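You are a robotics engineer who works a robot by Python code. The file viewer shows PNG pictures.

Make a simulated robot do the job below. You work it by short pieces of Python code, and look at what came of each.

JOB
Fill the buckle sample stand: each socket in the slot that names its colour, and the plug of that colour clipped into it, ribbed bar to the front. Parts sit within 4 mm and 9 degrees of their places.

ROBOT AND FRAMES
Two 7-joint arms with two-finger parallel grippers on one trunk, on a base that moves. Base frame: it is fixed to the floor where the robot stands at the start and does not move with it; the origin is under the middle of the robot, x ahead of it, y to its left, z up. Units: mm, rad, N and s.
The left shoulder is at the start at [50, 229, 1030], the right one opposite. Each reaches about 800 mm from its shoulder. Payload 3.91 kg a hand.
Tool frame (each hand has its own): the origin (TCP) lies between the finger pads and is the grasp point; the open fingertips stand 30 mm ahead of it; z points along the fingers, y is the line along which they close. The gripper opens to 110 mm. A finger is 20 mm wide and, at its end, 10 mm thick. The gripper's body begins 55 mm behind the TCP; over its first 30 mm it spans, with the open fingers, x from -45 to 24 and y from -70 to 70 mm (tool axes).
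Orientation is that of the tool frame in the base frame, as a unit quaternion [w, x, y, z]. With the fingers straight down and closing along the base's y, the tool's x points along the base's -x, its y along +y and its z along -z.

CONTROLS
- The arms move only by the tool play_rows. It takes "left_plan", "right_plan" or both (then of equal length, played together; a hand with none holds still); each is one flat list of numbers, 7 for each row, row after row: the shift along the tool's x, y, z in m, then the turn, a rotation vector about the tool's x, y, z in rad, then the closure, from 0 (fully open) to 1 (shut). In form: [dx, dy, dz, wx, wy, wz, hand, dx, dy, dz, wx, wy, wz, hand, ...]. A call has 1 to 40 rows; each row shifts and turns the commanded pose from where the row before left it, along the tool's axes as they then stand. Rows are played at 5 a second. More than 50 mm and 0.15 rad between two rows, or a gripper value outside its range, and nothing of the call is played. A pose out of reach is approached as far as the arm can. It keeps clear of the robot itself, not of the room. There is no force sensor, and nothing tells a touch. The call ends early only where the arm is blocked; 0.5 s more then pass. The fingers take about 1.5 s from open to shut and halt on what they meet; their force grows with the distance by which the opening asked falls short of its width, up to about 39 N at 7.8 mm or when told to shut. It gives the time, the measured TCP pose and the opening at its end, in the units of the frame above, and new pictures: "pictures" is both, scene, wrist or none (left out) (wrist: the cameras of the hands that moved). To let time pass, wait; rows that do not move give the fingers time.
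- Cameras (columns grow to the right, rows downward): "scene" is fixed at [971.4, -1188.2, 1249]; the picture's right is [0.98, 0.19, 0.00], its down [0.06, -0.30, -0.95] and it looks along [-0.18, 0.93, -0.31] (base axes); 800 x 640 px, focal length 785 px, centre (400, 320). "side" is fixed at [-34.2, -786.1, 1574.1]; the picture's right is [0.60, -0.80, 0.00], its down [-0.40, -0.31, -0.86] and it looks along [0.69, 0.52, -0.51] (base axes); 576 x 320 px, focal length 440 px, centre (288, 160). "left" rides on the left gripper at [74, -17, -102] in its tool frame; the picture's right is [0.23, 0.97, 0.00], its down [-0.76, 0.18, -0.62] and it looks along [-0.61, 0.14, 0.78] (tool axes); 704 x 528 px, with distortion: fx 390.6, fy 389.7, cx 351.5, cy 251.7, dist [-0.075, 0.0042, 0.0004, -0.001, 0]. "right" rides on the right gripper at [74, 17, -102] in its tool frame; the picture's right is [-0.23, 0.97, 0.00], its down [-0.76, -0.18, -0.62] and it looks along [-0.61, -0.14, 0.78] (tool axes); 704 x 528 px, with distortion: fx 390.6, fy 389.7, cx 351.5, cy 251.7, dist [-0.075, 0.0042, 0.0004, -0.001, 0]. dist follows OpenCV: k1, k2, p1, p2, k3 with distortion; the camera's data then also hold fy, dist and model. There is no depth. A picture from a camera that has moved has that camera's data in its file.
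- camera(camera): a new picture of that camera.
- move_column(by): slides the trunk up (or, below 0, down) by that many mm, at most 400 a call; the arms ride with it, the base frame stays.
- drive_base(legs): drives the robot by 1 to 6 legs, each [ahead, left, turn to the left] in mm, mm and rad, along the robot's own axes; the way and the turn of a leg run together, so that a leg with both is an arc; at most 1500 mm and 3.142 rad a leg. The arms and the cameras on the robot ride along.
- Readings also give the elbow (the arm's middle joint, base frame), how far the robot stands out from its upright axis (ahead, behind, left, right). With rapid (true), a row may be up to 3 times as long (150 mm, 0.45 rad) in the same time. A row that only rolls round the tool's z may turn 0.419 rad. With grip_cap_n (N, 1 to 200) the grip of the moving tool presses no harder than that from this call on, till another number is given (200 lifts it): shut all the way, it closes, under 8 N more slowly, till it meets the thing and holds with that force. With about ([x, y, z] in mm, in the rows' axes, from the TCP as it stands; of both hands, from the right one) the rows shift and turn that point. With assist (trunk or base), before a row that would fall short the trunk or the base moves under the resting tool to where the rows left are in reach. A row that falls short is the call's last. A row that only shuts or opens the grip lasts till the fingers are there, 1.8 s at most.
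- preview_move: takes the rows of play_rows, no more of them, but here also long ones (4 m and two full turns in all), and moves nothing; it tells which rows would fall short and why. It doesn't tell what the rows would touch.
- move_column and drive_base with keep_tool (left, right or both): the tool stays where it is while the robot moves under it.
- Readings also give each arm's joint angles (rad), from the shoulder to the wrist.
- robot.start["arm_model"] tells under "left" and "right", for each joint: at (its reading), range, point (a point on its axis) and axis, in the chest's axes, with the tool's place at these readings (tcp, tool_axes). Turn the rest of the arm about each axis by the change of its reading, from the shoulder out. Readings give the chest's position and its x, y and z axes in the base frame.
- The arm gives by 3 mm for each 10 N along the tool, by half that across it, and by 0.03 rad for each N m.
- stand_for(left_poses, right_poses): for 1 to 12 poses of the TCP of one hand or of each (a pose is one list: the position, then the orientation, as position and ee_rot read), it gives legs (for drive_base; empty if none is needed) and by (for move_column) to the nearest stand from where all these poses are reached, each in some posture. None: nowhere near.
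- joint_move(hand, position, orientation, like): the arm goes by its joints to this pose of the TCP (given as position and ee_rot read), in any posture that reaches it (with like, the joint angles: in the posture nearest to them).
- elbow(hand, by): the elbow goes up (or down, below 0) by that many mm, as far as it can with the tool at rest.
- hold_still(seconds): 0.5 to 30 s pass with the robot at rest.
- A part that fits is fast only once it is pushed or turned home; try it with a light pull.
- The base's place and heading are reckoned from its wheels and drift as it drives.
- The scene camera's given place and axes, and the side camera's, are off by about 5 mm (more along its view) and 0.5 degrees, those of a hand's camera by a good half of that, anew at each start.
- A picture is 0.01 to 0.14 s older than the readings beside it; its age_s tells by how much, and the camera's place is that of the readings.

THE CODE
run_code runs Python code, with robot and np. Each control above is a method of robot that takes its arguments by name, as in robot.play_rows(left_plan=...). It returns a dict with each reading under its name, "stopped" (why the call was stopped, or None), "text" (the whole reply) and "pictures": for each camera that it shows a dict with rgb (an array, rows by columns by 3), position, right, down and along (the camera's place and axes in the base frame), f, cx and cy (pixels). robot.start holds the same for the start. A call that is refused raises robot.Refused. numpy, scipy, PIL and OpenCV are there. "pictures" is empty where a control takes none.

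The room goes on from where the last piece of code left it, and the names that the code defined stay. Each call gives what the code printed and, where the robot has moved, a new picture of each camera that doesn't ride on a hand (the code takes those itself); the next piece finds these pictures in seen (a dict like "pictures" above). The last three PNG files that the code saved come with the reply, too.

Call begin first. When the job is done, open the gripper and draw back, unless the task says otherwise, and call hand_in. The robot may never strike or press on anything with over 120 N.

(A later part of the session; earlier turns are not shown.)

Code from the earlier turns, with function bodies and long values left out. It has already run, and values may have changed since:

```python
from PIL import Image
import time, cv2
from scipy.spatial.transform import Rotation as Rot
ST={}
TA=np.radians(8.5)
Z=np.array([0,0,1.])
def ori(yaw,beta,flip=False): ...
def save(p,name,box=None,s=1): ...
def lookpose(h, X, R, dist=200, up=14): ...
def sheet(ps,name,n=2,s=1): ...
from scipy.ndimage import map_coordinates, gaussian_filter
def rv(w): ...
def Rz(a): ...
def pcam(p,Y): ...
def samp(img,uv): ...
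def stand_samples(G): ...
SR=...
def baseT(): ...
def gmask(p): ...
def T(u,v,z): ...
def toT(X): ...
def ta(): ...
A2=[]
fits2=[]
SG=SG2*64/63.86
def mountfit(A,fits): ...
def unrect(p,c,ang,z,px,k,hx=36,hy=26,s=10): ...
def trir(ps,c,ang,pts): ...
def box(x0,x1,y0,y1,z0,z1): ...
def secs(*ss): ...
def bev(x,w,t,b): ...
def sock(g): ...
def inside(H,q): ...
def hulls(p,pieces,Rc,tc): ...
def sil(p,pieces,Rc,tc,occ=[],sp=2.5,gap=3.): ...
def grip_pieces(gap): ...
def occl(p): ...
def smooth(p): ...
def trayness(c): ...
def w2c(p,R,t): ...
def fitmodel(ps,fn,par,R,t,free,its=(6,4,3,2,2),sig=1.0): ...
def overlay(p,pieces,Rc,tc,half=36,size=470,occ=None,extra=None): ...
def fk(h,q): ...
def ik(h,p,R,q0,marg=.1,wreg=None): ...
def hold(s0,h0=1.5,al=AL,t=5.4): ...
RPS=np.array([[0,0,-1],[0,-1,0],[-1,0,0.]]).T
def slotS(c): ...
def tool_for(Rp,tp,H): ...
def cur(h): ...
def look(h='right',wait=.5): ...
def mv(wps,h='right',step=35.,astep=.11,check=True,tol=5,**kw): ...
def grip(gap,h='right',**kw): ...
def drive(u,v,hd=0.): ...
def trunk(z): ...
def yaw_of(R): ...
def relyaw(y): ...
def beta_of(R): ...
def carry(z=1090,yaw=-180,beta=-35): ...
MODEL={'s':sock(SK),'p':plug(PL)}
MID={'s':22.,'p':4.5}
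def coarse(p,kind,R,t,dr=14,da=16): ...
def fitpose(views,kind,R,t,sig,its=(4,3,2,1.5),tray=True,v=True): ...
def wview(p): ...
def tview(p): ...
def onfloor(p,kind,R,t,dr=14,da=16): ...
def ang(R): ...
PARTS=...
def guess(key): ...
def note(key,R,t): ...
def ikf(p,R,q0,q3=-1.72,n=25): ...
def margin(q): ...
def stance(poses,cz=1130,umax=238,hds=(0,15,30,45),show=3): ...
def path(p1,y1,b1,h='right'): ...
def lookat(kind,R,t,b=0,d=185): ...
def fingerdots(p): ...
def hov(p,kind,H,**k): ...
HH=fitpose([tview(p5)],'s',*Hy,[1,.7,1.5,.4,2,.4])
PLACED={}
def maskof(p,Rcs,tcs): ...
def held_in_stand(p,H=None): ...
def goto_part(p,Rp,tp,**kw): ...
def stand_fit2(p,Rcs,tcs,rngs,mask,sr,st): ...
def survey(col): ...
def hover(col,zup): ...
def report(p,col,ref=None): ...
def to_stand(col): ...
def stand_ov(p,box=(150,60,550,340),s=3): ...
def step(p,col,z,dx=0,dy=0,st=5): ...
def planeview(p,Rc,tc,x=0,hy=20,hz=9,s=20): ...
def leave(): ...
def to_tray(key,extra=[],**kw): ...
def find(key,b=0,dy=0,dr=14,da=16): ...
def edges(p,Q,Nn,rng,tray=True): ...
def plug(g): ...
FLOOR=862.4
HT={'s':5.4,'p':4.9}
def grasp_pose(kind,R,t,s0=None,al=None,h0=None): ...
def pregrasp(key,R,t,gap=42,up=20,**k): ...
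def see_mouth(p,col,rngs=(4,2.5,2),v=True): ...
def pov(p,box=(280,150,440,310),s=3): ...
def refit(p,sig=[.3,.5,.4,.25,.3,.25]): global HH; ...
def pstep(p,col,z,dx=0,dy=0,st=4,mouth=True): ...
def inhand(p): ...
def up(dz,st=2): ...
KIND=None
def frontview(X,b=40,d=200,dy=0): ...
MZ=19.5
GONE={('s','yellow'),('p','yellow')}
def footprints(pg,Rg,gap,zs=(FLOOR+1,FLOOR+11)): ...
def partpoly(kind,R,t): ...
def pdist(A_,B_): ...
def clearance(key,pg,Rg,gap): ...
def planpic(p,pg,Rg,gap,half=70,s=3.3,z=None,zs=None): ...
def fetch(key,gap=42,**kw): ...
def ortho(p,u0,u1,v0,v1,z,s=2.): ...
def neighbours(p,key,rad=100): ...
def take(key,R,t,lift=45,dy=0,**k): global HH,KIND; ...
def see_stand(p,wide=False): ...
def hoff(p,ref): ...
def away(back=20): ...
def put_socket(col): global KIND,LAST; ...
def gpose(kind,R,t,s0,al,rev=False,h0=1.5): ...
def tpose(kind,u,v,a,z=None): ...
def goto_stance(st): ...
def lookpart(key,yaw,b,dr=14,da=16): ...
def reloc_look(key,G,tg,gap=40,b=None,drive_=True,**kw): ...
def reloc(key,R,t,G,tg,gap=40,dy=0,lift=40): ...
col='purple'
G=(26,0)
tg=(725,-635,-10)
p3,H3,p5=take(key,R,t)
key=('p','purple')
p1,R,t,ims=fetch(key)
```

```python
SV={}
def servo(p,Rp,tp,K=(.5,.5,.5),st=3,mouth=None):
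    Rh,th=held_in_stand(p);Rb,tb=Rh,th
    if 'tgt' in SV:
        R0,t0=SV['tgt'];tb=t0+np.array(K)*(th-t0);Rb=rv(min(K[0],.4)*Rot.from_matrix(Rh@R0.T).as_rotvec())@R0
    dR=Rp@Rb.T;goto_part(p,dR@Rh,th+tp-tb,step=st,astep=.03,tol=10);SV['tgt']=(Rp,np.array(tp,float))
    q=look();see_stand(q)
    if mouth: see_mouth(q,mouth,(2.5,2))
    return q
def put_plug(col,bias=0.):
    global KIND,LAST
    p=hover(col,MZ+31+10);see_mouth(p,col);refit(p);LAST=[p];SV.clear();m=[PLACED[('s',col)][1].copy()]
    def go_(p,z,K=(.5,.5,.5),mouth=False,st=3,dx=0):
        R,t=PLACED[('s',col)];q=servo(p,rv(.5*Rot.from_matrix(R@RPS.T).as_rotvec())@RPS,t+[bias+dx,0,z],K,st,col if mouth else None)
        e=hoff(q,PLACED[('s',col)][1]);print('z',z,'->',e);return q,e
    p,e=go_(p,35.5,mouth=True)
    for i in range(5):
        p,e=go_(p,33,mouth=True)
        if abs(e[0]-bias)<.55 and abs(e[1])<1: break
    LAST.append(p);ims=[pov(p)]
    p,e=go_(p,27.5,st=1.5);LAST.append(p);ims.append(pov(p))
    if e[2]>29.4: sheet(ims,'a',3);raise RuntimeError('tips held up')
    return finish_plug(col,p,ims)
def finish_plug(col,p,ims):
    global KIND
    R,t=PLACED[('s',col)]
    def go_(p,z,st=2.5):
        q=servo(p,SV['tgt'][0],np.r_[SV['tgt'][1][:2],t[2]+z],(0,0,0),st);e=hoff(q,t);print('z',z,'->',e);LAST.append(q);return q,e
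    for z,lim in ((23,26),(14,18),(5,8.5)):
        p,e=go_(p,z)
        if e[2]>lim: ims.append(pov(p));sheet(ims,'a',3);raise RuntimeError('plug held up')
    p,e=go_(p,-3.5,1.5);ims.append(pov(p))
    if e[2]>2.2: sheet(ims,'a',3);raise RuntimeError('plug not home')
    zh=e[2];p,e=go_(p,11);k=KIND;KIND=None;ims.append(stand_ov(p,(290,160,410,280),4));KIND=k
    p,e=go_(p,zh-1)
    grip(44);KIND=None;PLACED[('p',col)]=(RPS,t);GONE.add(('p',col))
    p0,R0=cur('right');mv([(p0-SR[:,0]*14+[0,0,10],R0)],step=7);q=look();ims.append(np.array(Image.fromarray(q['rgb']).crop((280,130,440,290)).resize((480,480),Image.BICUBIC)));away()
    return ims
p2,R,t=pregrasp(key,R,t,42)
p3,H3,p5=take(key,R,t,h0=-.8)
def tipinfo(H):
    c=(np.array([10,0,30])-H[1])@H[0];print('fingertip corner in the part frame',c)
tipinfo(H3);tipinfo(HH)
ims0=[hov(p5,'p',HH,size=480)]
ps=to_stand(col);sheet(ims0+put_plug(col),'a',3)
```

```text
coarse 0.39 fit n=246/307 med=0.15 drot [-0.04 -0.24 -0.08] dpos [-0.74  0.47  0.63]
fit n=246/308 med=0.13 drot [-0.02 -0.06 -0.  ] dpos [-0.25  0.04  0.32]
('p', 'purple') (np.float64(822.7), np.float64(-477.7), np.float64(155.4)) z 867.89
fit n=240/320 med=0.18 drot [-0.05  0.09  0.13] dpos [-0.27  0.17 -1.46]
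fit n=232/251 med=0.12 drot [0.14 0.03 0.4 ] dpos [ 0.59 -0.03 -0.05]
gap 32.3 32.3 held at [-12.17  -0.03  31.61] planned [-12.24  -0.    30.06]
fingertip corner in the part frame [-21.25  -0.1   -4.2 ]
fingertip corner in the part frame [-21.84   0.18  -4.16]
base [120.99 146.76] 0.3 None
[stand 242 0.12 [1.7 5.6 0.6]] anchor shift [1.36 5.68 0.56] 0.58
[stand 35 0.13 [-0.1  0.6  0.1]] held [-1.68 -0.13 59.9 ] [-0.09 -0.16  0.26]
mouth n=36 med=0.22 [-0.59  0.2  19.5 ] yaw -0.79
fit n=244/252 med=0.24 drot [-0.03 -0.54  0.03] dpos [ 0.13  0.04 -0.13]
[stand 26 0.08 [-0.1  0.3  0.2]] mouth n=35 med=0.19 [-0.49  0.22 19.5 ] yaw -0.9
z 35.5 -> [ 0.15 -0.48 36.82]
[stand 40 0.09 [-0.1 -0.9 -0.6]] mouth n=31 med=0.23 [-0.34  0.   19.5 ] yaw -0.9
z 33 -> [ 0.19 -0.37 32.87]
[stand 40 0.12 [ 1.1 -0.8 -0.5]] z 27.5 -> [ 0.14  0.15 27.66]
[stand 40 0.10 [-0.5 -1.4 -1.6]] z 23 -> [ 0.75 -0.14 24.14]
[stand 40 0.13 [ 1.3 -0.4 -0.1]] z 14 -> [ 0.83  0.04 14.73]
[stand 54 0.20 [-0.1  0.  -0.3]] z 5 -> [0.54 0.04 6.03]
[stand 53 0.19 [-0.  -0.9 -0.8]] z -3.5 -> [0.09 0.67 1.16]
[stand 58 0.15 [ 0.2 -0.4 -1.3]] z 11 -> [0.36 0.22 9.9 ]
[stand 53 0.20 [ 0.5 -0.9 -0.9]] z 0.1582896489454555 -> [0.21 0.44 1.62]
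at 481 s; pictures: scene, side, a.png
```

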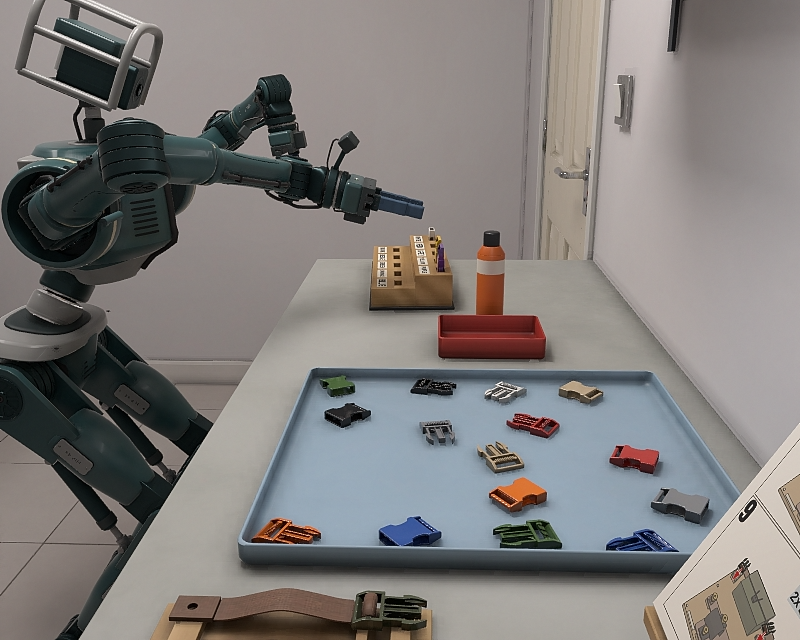

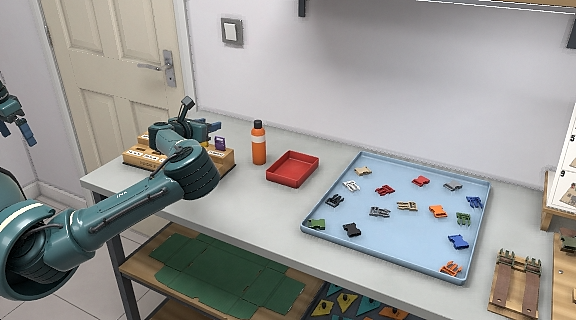

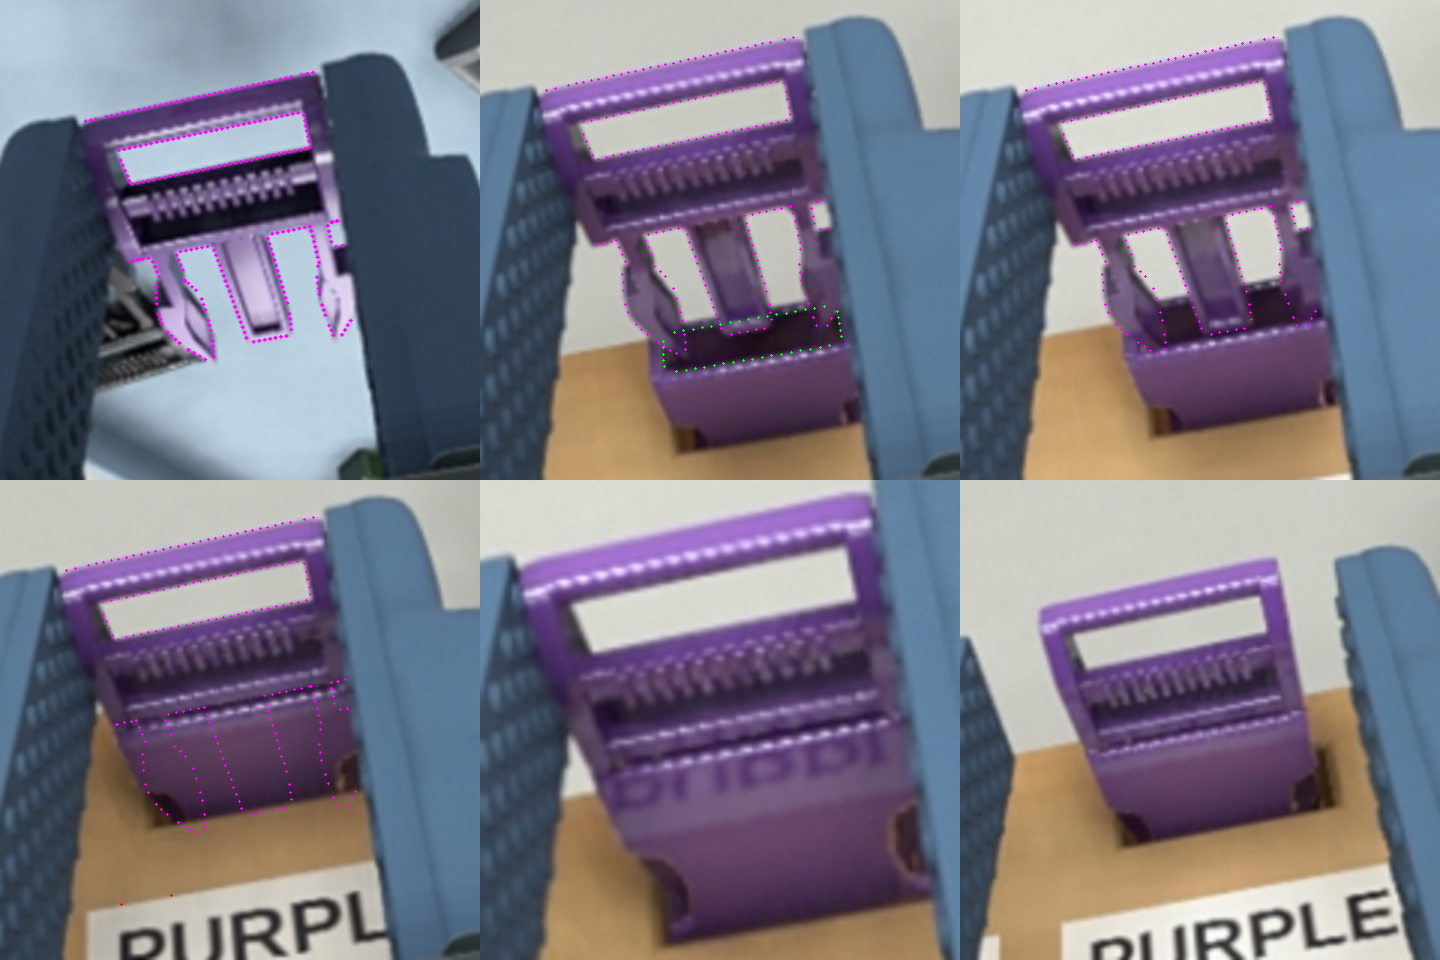

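```python
MZ=19.8
def take_plug(key,R,t,lift=45,dy=0):
    global HH,KIND
    pg,Rg=grasp_pose('p',R,t,h0=-.9);pg=pg+R[:,1]*dy
    mv([(pg+[0,0,14],Rg),(pg,Rg)],step=6);p3=look()
    Hp=(Rg.T@R,Rg.T@(t-pg));Hf=fitpose([tview(p3)],'p',*Hp,[.3,.3,3,1.5,1,1.5]);tipinfo(Hf)
    c=(np.array([10,0,30])-Hf[1])@Hf[0]
    if abs(c[2]+4.25)>1.6 or abs(c[0]+21.5)>2: save(hov(p3,'p',Hf),'a');raise RuntimeError('plug not where planned')
    H3=fitpose([tview(p3)],'p',Hp[0],Hf[1]+Hf[0][:,2]*(c[2]+4.25),[.3,.3,3,2,1,.08]);g=grip(0);mv([(pg+[0,0,lift],Rg)],step=12)
    p5=look();Rl=H3[0]@Rz(-np.arcsin(H3[0][1,0]))
    HH=fitpose([tview(p5)],'p',Rl,H3[1]*[1,0,1],[1,.5,1.5,.7,2,.12]);KIND='p';tipinfo(HH)
    if not 30<p5['gap']<34: raise RuntimeError('odd gap')
    return p3,H3,p5
def refit(p,sig=[.3,.4,.4,.25,.3,.12]):
    global HH
    HH=fitpose([tview(p)],KIND,*HH,sig,its=(2,1.5,1.5),tray=False)
def fetch(key,gap=42,b=-8,**kw):
    R,t=guess(key);goto_stance(stance([grasp_pose(key[0],R,t),lookat(key[0],R,t)],show=1,**kw))
    grip(90);p1,R,t=find(key,b=b);neighbours(p1,key);pg,Rg=grasp_pose(key[0],R,t)
    print('clear',clearance(key,pg,Rg,gap));return p1,R,t,[overlay(p1,MODEL[key[0]],*w2c(p1,R,t),size=462),planpic(p1,pg,Rg,gap)]
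leave();key=('p','white');col='white'
p1,R,t,ims=fetch(key,40);sheet(ims,'a')
```

```text
(np.float64(0.33), 195, -226, 30, [1.65, 1.16, -1.72, 1.23, -1.52, 1.51, -0.32])
base [ 182.44 -234.67] 31.0 None
base [ 197.07 -228.83] 29.8 None
coarse 0.45 fit n=317/408 med=0.23 drot [-0.04  0.02 -0.48] dpos [-0.21  0.23  0.19]
('p', 'white') (np.float64(867.9), np.float64(-430.1), np.float64(-128.1)) z 867.49
0.26 ('p', 'black') (np.float64(781.0), np.float64(-417.2), np.float64(-13.4)) z 867.36
clear [(25.37749637365283, ('s', 'beige')), (39.033219202560005, ('p', 'black'))]
at 497 s; pictures: scene, side, a.png
```

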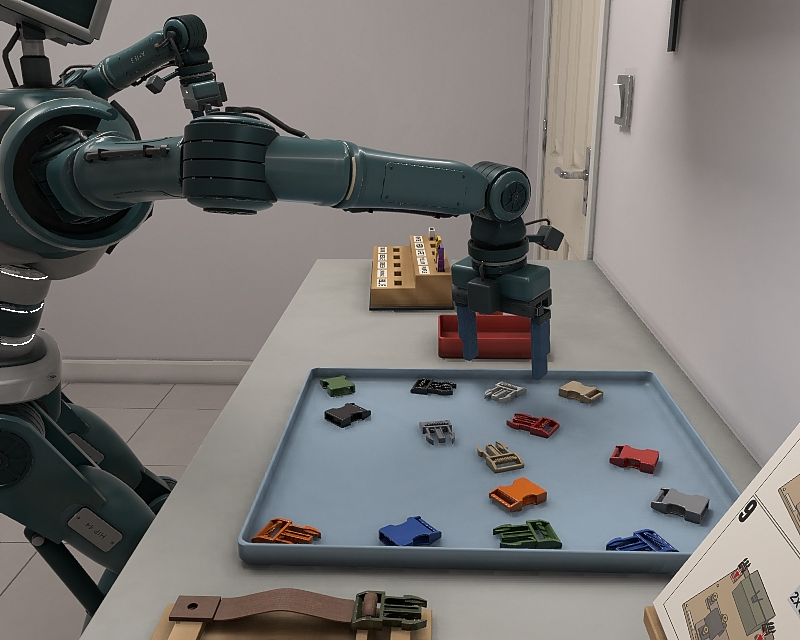

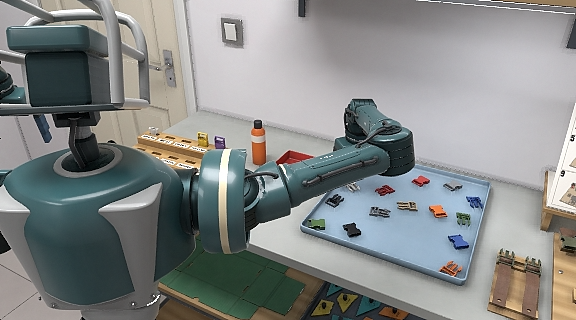

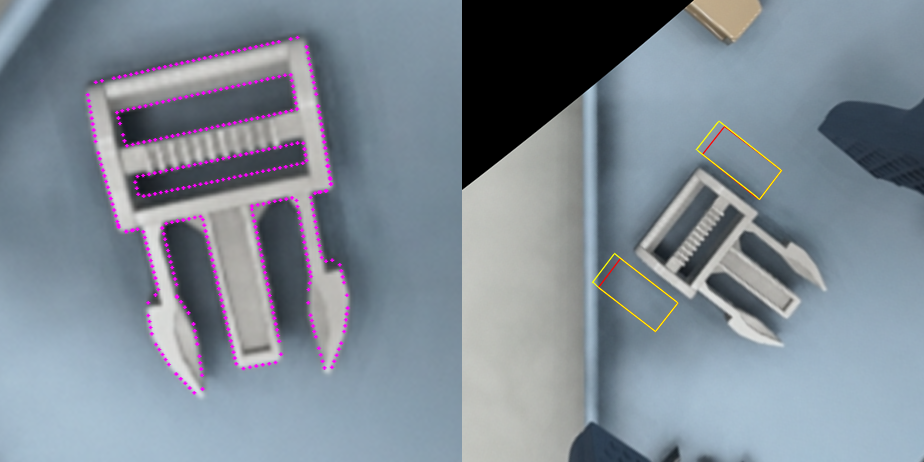

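```python
G=(-14,0);tg=(845,-475,-110)
pg,Rg=gpose('p',R,t,*G);print(clearance(key,*gpose('p',*tpose('p',*tg),*G),44),clearance(key,*grasp_pose('p',*tpose('p',*tg)),44))
im0=planpic(p1,pg,Rg,40,z=880)
ims=reloc(key,R,t,G,tg)
p1,R,t=find(key,b=-5,dr=6,da=6)
p2,R,t=pregrasp(key,R,t,42)
p3,H3,p5=take_plug(key,R,t)
sheet([im0,hov(p3,'p',H3),hov(p5,'p',HH)],'b',3)
ps=to_stand(col);sheet(put_plug(col),'a',3)
```

```text
[(7.304734369181139, ('p', 'red')), (20.330634476750454, ('p', 'black'))] [(14.851093429322079, ('p', 'red')), (19.425522519975843, ('p', 'black'))]
coarse 0.37 fit n=236/408 med=0.20 drot [-0.04 -0.   -0.1 ] dpos [-0.23 -0.04  0.48]
gap 32.0
coarse 0.48 fit n=331/404 med=0.25 drot [-0.04  0.02 -0.38] dpos [-0.68  0.37  0.14]
('p', 'white') (np.float64(844.4), np.float64(-475.3), np.float64(-110.4)) z 867.44
coarse 0.43 fit n=203/312 med=0.19 drot [-0.03 -0.15 -0.03] dpos [-0.28 -0.16  0.72]
fit n=204/315 med=0.17 drot [0.01 0.01 0.  ] dpos [-0.36  0.06  0.42]
('p', 'white') (np.float64(845.7), np.float64(-473.8), np.float64(-110.4)) z 868.58
fit n=167/319 med=0.17 drot [-0.01 -0.12 -0.04] dpos [ 0.11  0.24 -1.77]
fingertip corner in the part frame [-21.64  -0.24  -3.94]
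fit n=167/320 med=0.20 drot [ 0.05 -0.08 -0.03] dpos [-0.36  0.04 -0.03]
fit n=218/251 med=0.18 drot [-0.52 -0.25  0.13] dpos [ 0.34 -0.05 -0.04]
fingertip corner in the part frame [-21.63   0.14  -4.1 ]
base [101.99 393.64] 1.6 None
[stand 236 0.06 [2.7 1.  0.4]] anchor shift [2.62 1.23 0.44] 0.72
[stand 24 0.11 [-1.8 -1.2  0.3]] held [ 0.6   2.85 59.96] [-0.24 -0.3   0.13]
mouth n=38 med=0.07 [-0.6   0.63 19.8 ] yaw 0.08
fit n=184/252 med=0.21 drot [ 0.21 -0.04  0.3 ] dpos [-0.03 -0.04 -0.  ]
[stand 33 0.11 [-0.8 -1.3  0. ]] mouth n=32 med=0.10 [-0.6   0.55 19.8 ] yaw -0.17
z 35.5 -> [-0.23 -1.17 34.49]
[stand 34 0.08 [-0.6 -1.2  0.3]] mouth n=28 med=0.12 [-0.56  0.53 19.8 ] yaw 0.02
z 33 -> [-0.18 -0.08 32.97]
[stand 35 0.16 [-0.4 -0.1 -0.7]] z 27.5 -> [ 0.   -0.92 26.94]
[stand 36 0.16 [-0.4 -0.4  0.2]] z 23 -> [-0.54 -0.72 23.42]
[stand 51 0.16 [-1.4 -0.5 -0.7]] z 14 -> [ 0.02 -0.84 14.26]
[stand 52 0.20 [-0.4 -0.4 -0.2]] z 5 -> [-0.47 -0.65  5.29]
[stand 53 0.24 [-0.3 -0.7 -0.2]] z -3.5 -> [-0.01 -0.11  0.8 ]
[stand 53 0.16 [-1.3 -0.8 -0.1]] z 11 -> [-0.41 -1.52 10.46]
[stand 50 0.19 [-0.9 -0.4 -0. ]] z -0.19742162256339668 -> [ 0.75 -0.74  0.87]
at 551 s; pictures: scene, side, b.png, a.png
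```

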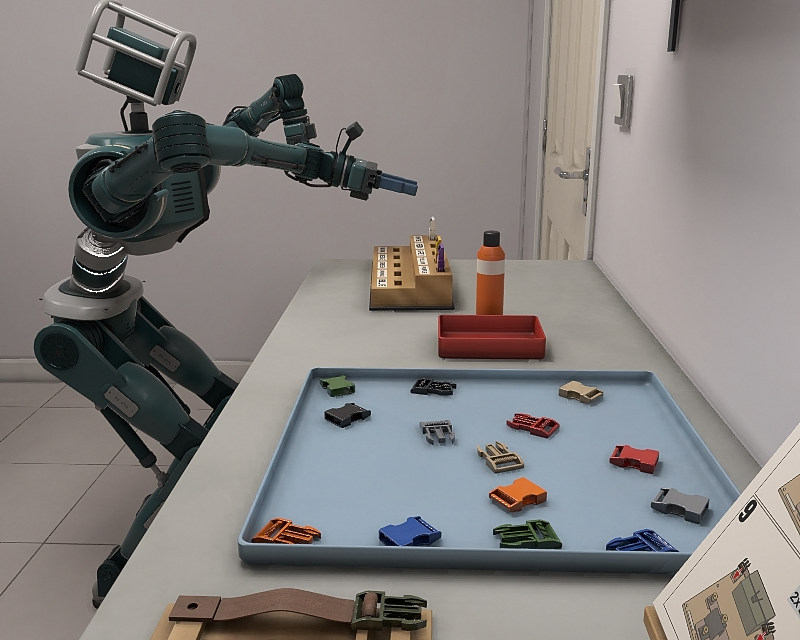

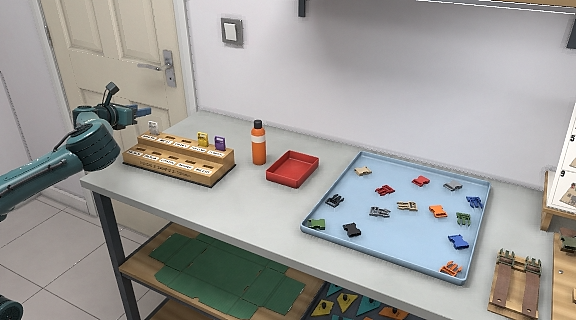

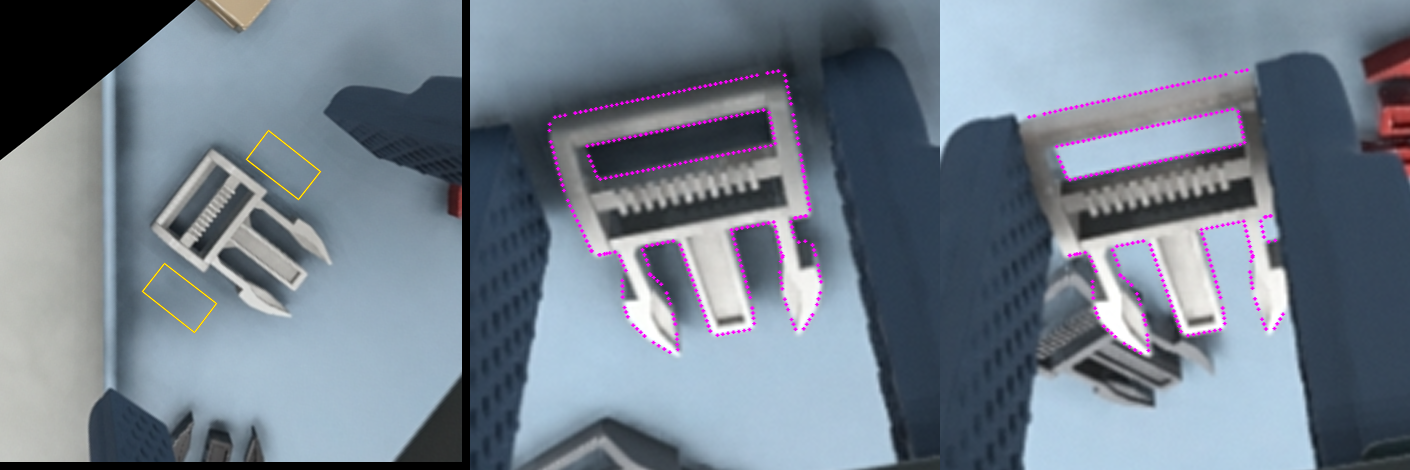

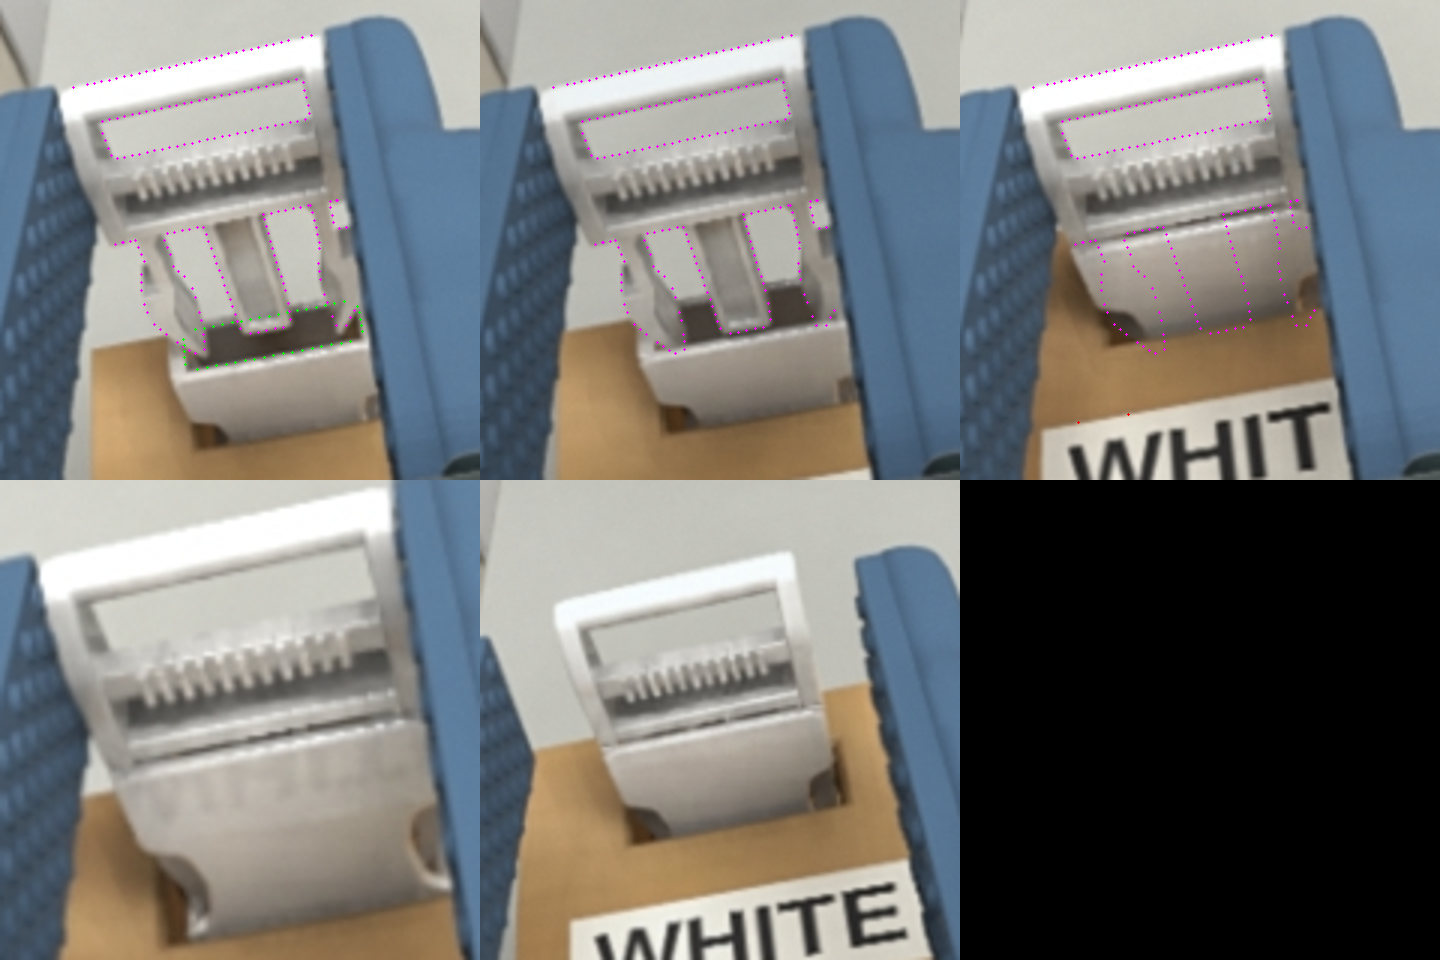

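```python
leave();key=('s','red');col='red';G=(-2,22,True);tg=(770,-630,100)
p1,R,t,ims=reloc_look(key,G,tg,42,b=15);sheet(ims,'a');print(ST['right_joint angles'])
```

```text
(np.float64(0.24), 238, -336, 15, [1.54, 1.11, -1.72, 1.79, -1.89, 1.68, -0.78])
base [ 186.5  -342.47] 15.3 None
base [ 239.55 -340.6 ] 15.4 None
coarse 0.44 fit n=134/158 med=0.14 drot [ 0.03 -0.17  1.76] dpos [-1.2  -0.37 -0.55]
('s', 'red') (np.float64(987.8), np.float64(-595.1), np.float64(156.8)) z 867.25
0.33 ('s', 'grey') (np.float64(1007.5), np.float64(-683.9), np.float64(149.6)) z 867.84
clear [(62.42073042059943, ('p', 'red')), (73.12412354126046, ('p', 'beige'))] at target [(32.90439332086421, ('p', 'grey')), (34.66728834829082, ('p', 'beige'))]
[1.73, 0.67, -2.049, 0.813, -1.41, 1.206, -2.299]
at 572 s; pictures: scene, side, a.png
```

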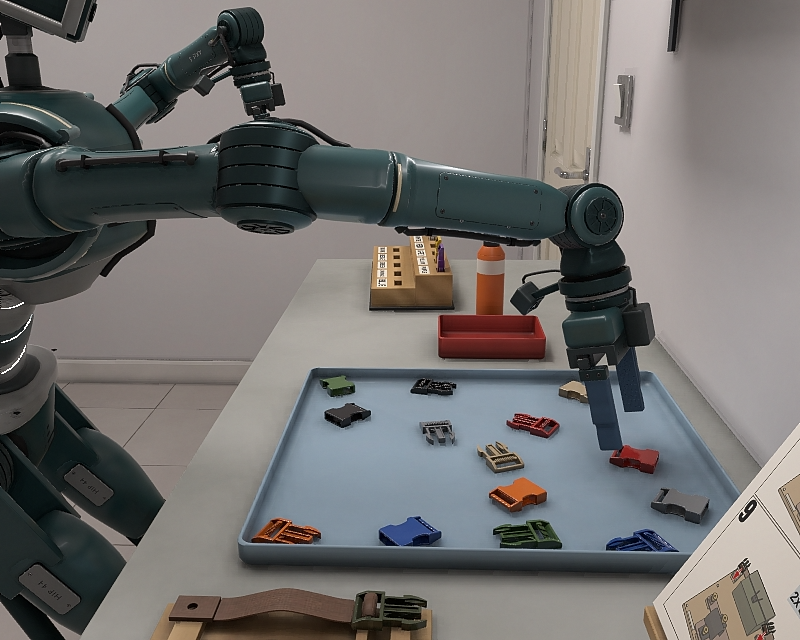

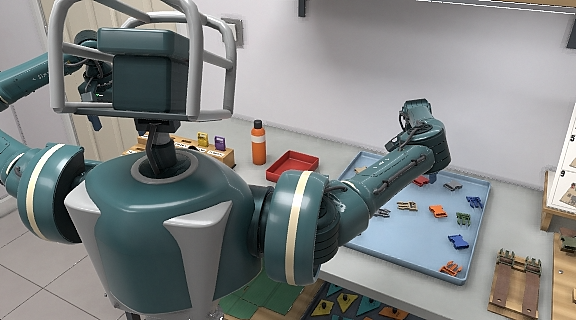

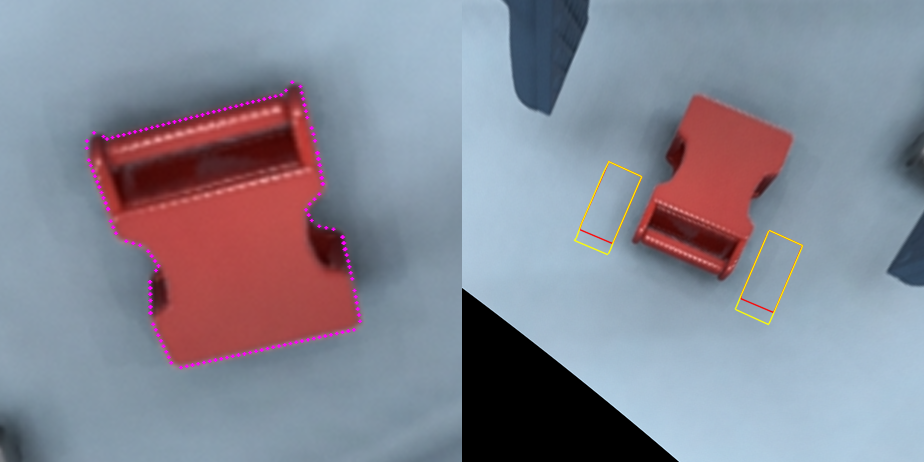

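```python
def here_ok(poses):
    c=np.array(ST['chest position']);Rb=baseT()[1];m=9;qq=None
    for p,R in poses:
        pl,Rl=Rb.T@(p-c),Rb.T@R
        if qq is None: qq=[1.8,.8,-1.7,1.6,-1.45,1.55,((-2.4-np.radians(yaw_of(Rl)))+np.pi)%(2*np.pi)-np.pi];s7=None
        qq,e=ikf(pl,Rl,qq)
        if e>1 or (s7 is not None and abs(qq[6]-s7)>2.5): return False
        s7=qq[6];m=min(m,margin(qq))
    return m>.17
def ensure(poses,**kw):
    if toT(baseT()[0])[1]<-200 and here_ok(poses): return
    if cur('right')[0][2]<1060: carry()
    goto_stance(stance(poses,show=1,**kw))
def fetch(key,gap=42,b=-6,**kw):
    R,t=guess(key);ensure([grasp_pose(key[0],R,t),lookat(key[0],R,t,b)],**kw)
    if cur('right')[0][2]<915: raise RuntimeError('low')
    grip(90);p1,R,t=find(key,b=b);neighbours(p1,key);pg,Rg=grasp_pose(key[0],R,t);c=clearance(key,pg,Rg,gap)
    print('clear',c);p1['clear']=c[0][0] if c else 99;return p1,R,t,[overlay(p1,MODEL[key[0]],*w2c(p1,R,t),size=462),planpic(p1,pg,Rg,gap)]
def do_socket(col,gap=42,found=None):
    key=('s',col)
    p1,R,t,ims=found or fetch(key,gap)
    if not found and p1['clear']<3: sheet(ims,'a');raise RuntimeError('tight')
    p2,R,t=pregrasp(key,R,t,gap);p3,H3,p5=take(key,R,t);ims=[hov(p5,'s',HH,size=480)]
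    ps=to_stand(col);out=put_socket(col);sheet(ims+[out[0],out[2]],'a',3);leave()
def do_plug(col,gap=42,found=None,dy=0):
    key=('p',col)
    p1,R,t,ims=found or fetch(key,gap)
    if not found and p1['clear']<3: sheet(ims,'a');raise RuntimeError('tight')
    p2,R,t=pregrasp(key,R,t,gap);p3,H3,p5=take_plug(key,R,t,dy=dy);ims=[ims[0]]
    ps=to_stand(col);out=put_plug(col);sheet(ims+out,'b',3,.8);leave()
ims=reloc(key,R,t,G,tg,42)
do_socket('red')
```

```text
coarse 0.39 fit n=143/161 med=0.09 drot [ 0.04  0.02 -0.06] dpos [-0.62  0.27  0.21]
gap 31.1
coarse 0.35 fit n=149/217 med=0.13 drot [ 0.06  0.09 -1.25] dpos [ 0.25  1.31 -0.04]
('s', 'red') (np.float64(770.3), np.float64(-629.2), np.float64(100.8)) z 867.76
0.17 ('p', 'beige') (np.float64(850.0), np.float64(-592.1), np.float64(113.0)) z 867.31
clear [(37.51556439982679, ('s', 'orange')), (41.38037341769388, ('p', 'beige'))]
coarse 0.56 fit n=161/169 med=0.13 drot [0.02 0.28 0.18] dpos [ 0.36 -0.17 -0.12]
fit n=163/169 med=0.10 drot [ 0.02  0.12 -0.01] dpos [-0.03  0.01  0.07]
('s', 'red') (np.float64(769.4), np.float64(-628.6), np.float64(100.9)) z 867.71
fit n=170/175 med=0.10 drot [-0.    0.37 -0.23] dpos [ 0.01  0.37 -0.86]
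fit n=71/96 med=0.04 drot [-0.41  0.04  0.18] dpos [ 0.04  0.21 -0.01]
gap 32.0 32.0 held at [ 6.1   0.21 28.19] planned [ 5.85  0.   27.36]
base [110.17 317.37] 0.6 None
[stand 233 0.06 [-1.4  2.5  0.9]] anchor shift [-1.61  2.39  0.9 ] 0.46
[stand 40 0.07 [-0.4  0.6 -1.1]] held [ 1.92 -0.72 56.41] [-0.17 -0.36  0.09]
[stand 49 0.11 [-2.1 -0.1  0.5]] held [ 0.03  1.27 46.81] [-0.13  0.13  0.07]
[stand 49 0.10 [-0.8 -0.4  0.2]] held [ 0.11  0.19 45.77] [0.35 0.19 0.07]
[stand 51 0.10 [-0.6  0.5  1. ]] held [-1.01  0.04 39.47] [-0.15 -0.32 -0.42]
[stand 54 0.12 [-0.6 -0.  -1.2]] held [ 0.46 -0.81 29.15] [-0.18  0.23  0.05]
[stand 61 0.09 [-1.3  0.5  0.4]] held [ 0.52  0.12 20.27] [ 0.36 -0.01  0.07]
[stand 49 0.11 [-1.2 -0.5 -0.1]] mouth n=44 med=0.17 [-0.46  0.87 19.8 ] yaw -0.26
at 633 s; pictures: scene, side, a.png
```

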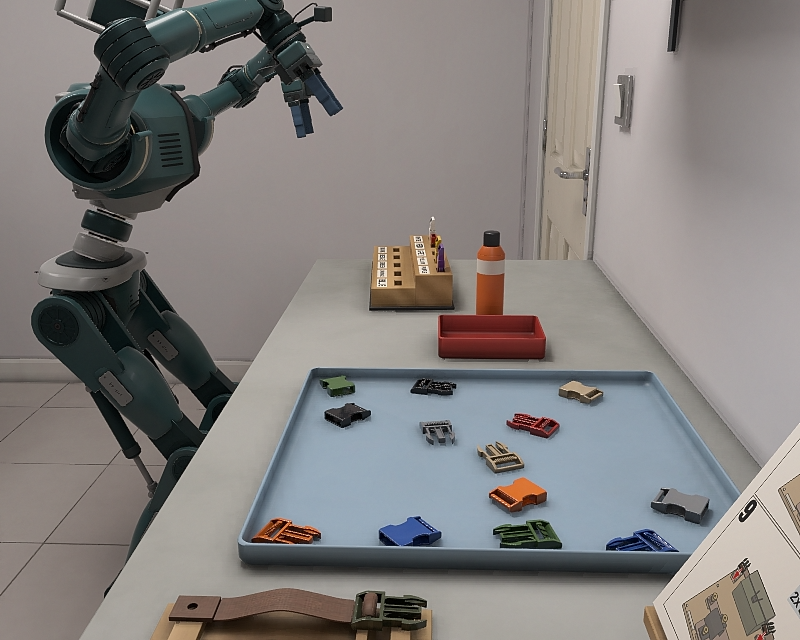

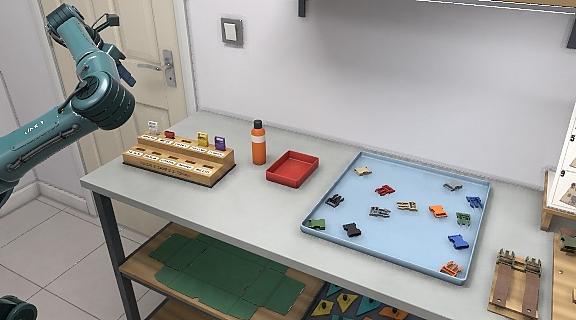

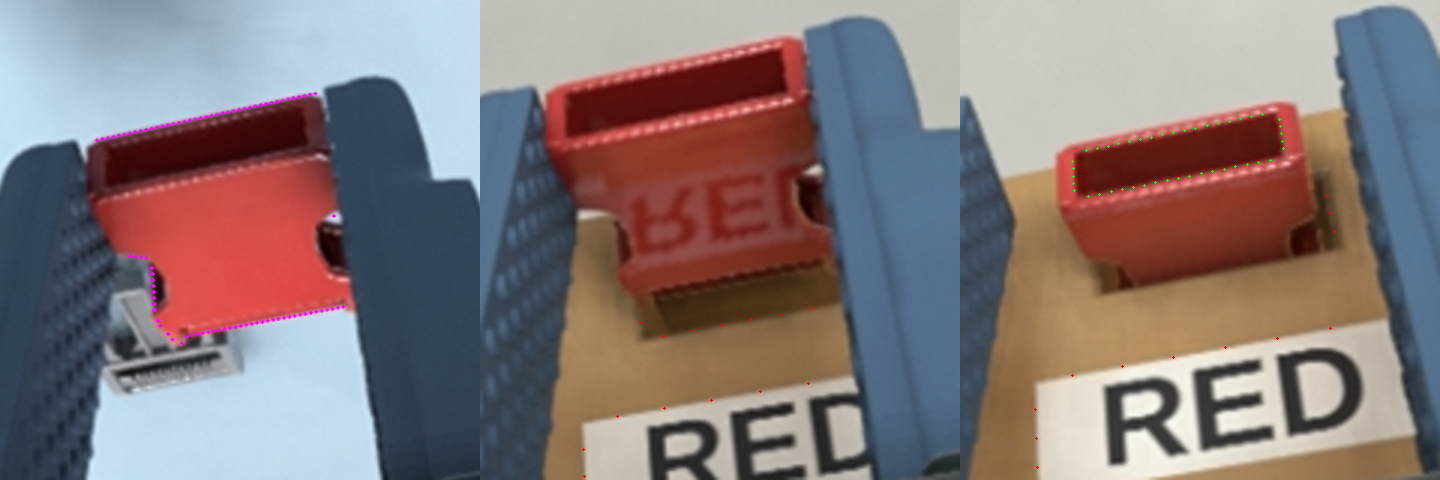

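```python
def standplane(p,z,x0,x1,y0,y1,s=3):
    xx,yy=np.meshgrid(np.arange(x1,x0,-1/s),np.arange(y1,y0,-1/s),indexing='ij');Rcs,tcs=p['cs']
    uv=pcam(p,np.stack([xx,yy,0*xx+z],-1)@Rcs.T+tcs).astype(np.float32);return cv2.remap(p['rgb'],uv[...,0],uv[...,1],cv2.INTER_CUBIC)
def wood(im): im=im.astype(float);return (im[...,0]-im[...,2])/(im.mean(-1)+10)
res_=[]
for a,ft in zip(A2,fits2):
    q=dict(a);q['cs']=(ft[0],ft[1])
    def edge(z,pts,n):
        s=np.arange(-6,6,.1);P=np.array(pts,float)[:,None]+s[None,:,None]*np.array(n,float);uv=pcam(q,P@ft[0].T+ft[1])
        if uv[...,0].min()<3 or uv[...,0].max()>700 or uv[...,1].min()<3 or (gmask(a)[np.clip(uv[...,1].astype(int),0,527),uv[...,0].astype(int)]==0).any(): return np.nan
        I=a['rgb'].astype(float);w=(samp(I[...,0],uv)-samp(I[...,2],uv)).mean(0);g=w[:-6]-w[6:];return s[g.argmax()+3]
    zt=SG[2]+1.1
    res_.append([94+edge(zt,[[94,y,zt] for y in(-30,0,30)],[1,0,0]),163+edge(zt,[[x,163,zt] for x in(55,70,85)],[0,1,0]),163+edge(zt,[[x,-163,zt] for x in(55,70,85)],[0,-1,0])])
print(np.array(res_))
```

```text
[[ 89.8 163.7   nan]
 [ 89.7   nan   nan]
 [ 89.7 163.8   nan]
 [ 89.7   nan 163.8]
 [ 89.8   nan   nan]
 [ 90.2   nan   nan]
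 [ 92.5   nan   nan]
 [ 90.1 163.7 163.9]
 [ 89.9 163.7   nan]
 [ 89.9 163.6 163.6]
 [ 89.9 163.7 163.8]]
at 633 s; pictures: none, as the robot has not moved
```

```python
ss0=stand_samples
_P,_N,_K=ss0(SG);zt=SG[2]+1.1
eP=[[89.85,y,zt] for y in np.arange(-156,157,8.)]+[[x,s*163.75,zt] for s in(-1,1) for x in np.arange(42,87,4.)]
eN=[[1,0,0]]*len(np.arange(-156,157,8.))+[[0,s,0] for s in(-1,1) for x in np.arange(42,87,4.)]
SS=(np.r_[_P,eP],np.r_[_N,np.array(eN,float)],np.r_[_K,[2]*len(eP)])
def stand_samples(G): return SS
def stand_edges(p,Rcs,tcs,G,rng=5,mask=None):
    P,N,Kd_=SS
    Y=P@Rcs.T+tcs;uv=pcam(p,Y)
    Tn=np.cross(N,Z);t2=pcam(p,(P+.5*Tn)@Rcs.T+tcs)-uv;t2/=np.linalg.norm(t2,axis=1)[:,None]
    n2=np.c_[t2[:,1],-t2[:,0]];o=pcam(p,(P+.5*N)@Rcs.T+tcs)-uv;n2*=np.sign((n2*o).sum(1))[:,None]
    if 'sm' not in p: p['sm']=gaussian_filter(p['rgb'].astype(float),(0.7,0.7,0))
    I=p['sm'];s=np.arange(-rng-1,rng+1.01,.25);q=uv[:,None]+s[None,:,None]*n2[:,None]
    Rr_=samp(I[...,0],q);B_=samp(I[...,2],q)
    prof=np.where(Kd_[:,None]==0,Rr_,np.where(Kd_[:,None]==1,-(B_-0.75*Rr_)*1.5,B_-Rr_))
    g=prof[:,4:]-prof[:,:-4];sc=s[2:-2];k=g.argmax(1);ar=np.arange(len(k));gm=g[ar,k]
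    w=np.clip(g-0.6*gm[:,None],0,None)*(np.abs(sc[None]-sc[k][:,None])<2.1)
    f=uv+((w*sc).sum(1)/(w.sum(1)+1e-9))[:,None]*n2
    Ro,Go,Bo=[samp(I[...,c],f+3*n2) for c in range(3)];Ri,Gi,Bi=[samp(I[...,c],f-2.5*n2) for c in range(3)]
    ok=(gm>5)&(k>1)&(k<len(sc)-2)&(Ri>=Bi*0.93)&(Y[:,2]>20)&(f[:,0]>4)&(f[:,0]<699)&(f[:,1]>4)&(f[:,1]<400)&(np.hypot(Y[:,0],Y[:,1])<1.4*Y[:,2])
    wo=(Ro>Bo*1.3)&(Ro>Go*1.08)&(Ro<Go*1.6);wi=(Ri>Bi*1.3)&(Ri>Gi*1.08)&(Ri<Gi*1.6)
    ok&=np.where(Kd_==2,wi&(Ro<Bo*1.2)&(Ro>Bo*.9),wo&np.where(Kd_==1,Bi>Bo+15,(Ri>Bi*1.25)&(Ri<Gi*2)))
    if mask is not None: ok&=mask[np.clip(f[:,1].astype(int),0,527),np.clip(f[:,0].astype(int),0,703)]
    return np.where(ok)[0],f[ok],n2[ok]
for q in LAST[:3]:
    old=q['ts'][1].copy();see_stand(q);print(q['ts'][1]-old)
key=('s','grey');col='grey';G=(-2,22,True);tg=(770,-640,100)
p1,R,t,ims=reloc_look(key,G,tg,42,b=15);sheet(ims,'a');print(ST['right_joint angles'])
```

```text
[stand 48 0.10 [-0.3  0.5 -1.3]] [-0.15  0.08  0.18]
[stand 60 0.08 [-0.7 -0.4  0.2]] [-0.03  0.01  0.06]
[stand 66 0.08 [-0.6  0.5  1. ]] [ 0.01 -0.01  0.  ]
(np.float64(0.24), 238, -494, 30, [1.54, 1.12, -1.72, 1.92, -1.8, 1.76, -0.42])
base [ 183.45 -497.96] 28.9 None
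base [ 236.58 -496.22] 30.0 None
coarse 0.63 fit n=122/161 med=0.18 drot [-0.01 -0.06 -0.47] dpos [-0.22  0.38 -0.16]
('s', 'grey') (np.float64(1012.3), np.float64(-677.0), np.float64(149.1)) z 867.64
0.47 ('p', 'blue') (np.float64(961.2), np.float64(-746.1), np.float64(-155.8)) z 867.04
clear [(22.88046986552038, ('p', 'blue')), (82.58317081164897, ('s', 'orange'))] at target [(37.81545398179902, ('p', 'beige')), (42.75246853383624, ('p', 'grey'))]
[1.737, 0.997, -1.932, 1.066, -1.616, 1.307, -1.997]
at 651 s; pictures: scene, side, a.png
```

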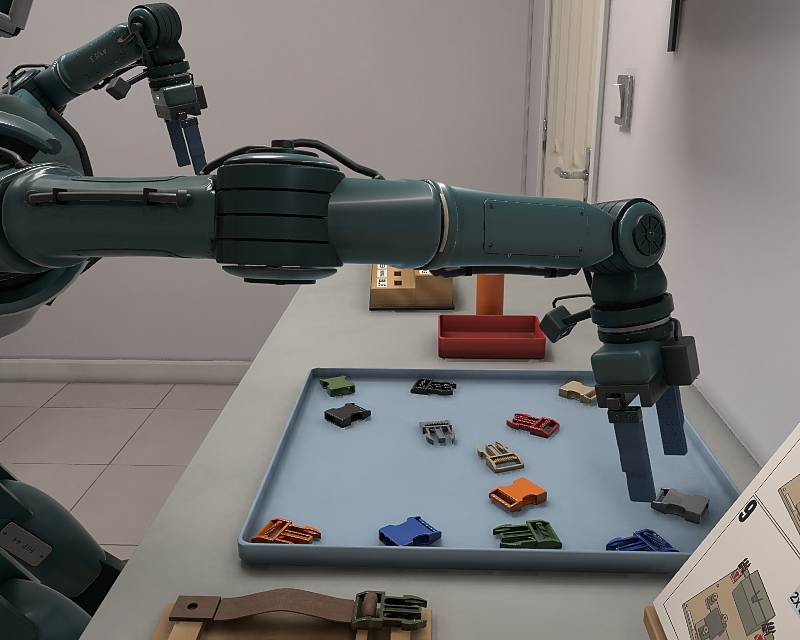

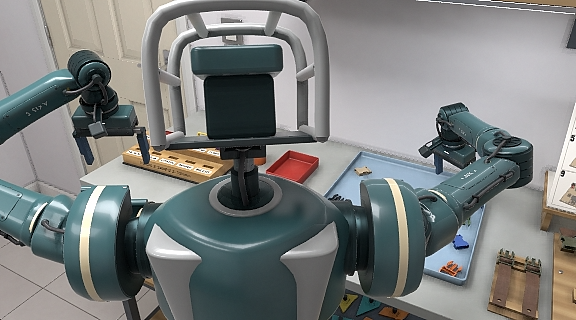

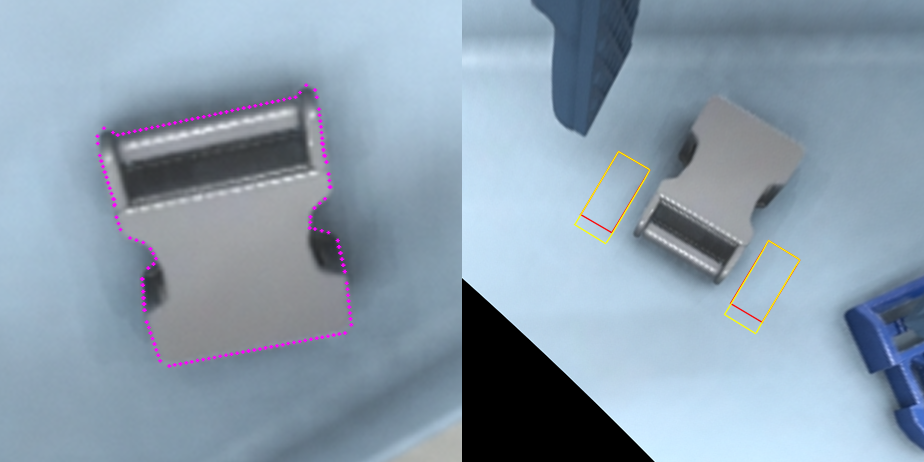

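```python
ims=reloc(key,R,t,G,tg,42)
do_socket('grey')
```

```text
coarse 0.64 fit n=119/161 med=0.26 drot [ 0.   -0.12 -0.22] dpos [-0.22  0.13 -0.29]
gap 31.0
(np.float64(0.48), 238, -275, 0, [1.65, 0.91, -1.72, 1.39, -1.61, 1.52, 1.87])
base [ 193.21 -270.07] -0.0 None
base [ 240.9  -277.16] -0.1 None
coarse 0.59 fit n=174/221 med=0.15 drot [-0.01  0.09  0.58] dpos [-0.23 -0.42 -0.26]
('s', 'grey') (np.float64(773.6), np.float64(-638.9), np.float64(100.6)) z 867.54
0.26 ('s', 'orange') (np.float64(868.2), np.float64(-665.0), np.float64(-143.0)) z 867.19
clear [(31.23525562930585, ('s', 'orange')), (42.350791135506576, ('p', 'beige'))]
coarse 0.54 fit n=166/170 med=0.21 drot [ 0.06  0.28 -0.08] dpos [0.5  0.11 0.06]
fit n=166/170 med=0.17 drot [0.04 0.17 0.  ] dpos [-0.18  0.02  0.23]
('s', 'grey') (np.float64(772.7), np.float64(-637.4), np.float64(100.5)) z 867.82
fit n=170/176 med=0.13 drot [-0.02 -0.06  0.05] dpos [-0.14 -1.03 -0.56]
fit n=91/98 med=0.07 drot [-0.55  0.13 -0.96] dpos [0.26 0.4  0.  ]
gap 32.0 32.0 held at [ 5.93  0.4  27.93] planned [ 5.85 -0.   27.36]
base [101.83 282.41] 1.1 None
[stand 245 0.12 [-3.1 12.3  0. ]] anchor shift [-3.91 12.11  0.03] 0.77
[stand 48 0.08 [-2.5  0.6 -0.2]] held [ 1.27 -0.93 56.19] [0.23 0.26 0.01]
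[stand 53 0.07 [-1.9  1.5  0.7]] held [-0.06  0.31 46.66] [ 0.16 -0.08  0.03]
[stand 55 0.09 [-1.3  1.  -0.1]] held [-0.04  0.73 39.67] [-0.36 -0.2   0.01]
[stand 61 0.07 [-2.1  1.5  0.1]] held [ 0.71 -0.28 29.22] [ 0.2   0.32 -0.45]
[stand 76 0.10 [-0.7  1.9  0.9]] held [ 0.55 -0.09 20.16] [ 0.16 -0.11  0.05]
[stand 60 0.10 [-3.1  1.1  0.6]] mouth n=44 med=0.13 [ 0.02  0.15 19.8 ] yaw -0.32
at 716 s; pictures: scene, side, a.png
```

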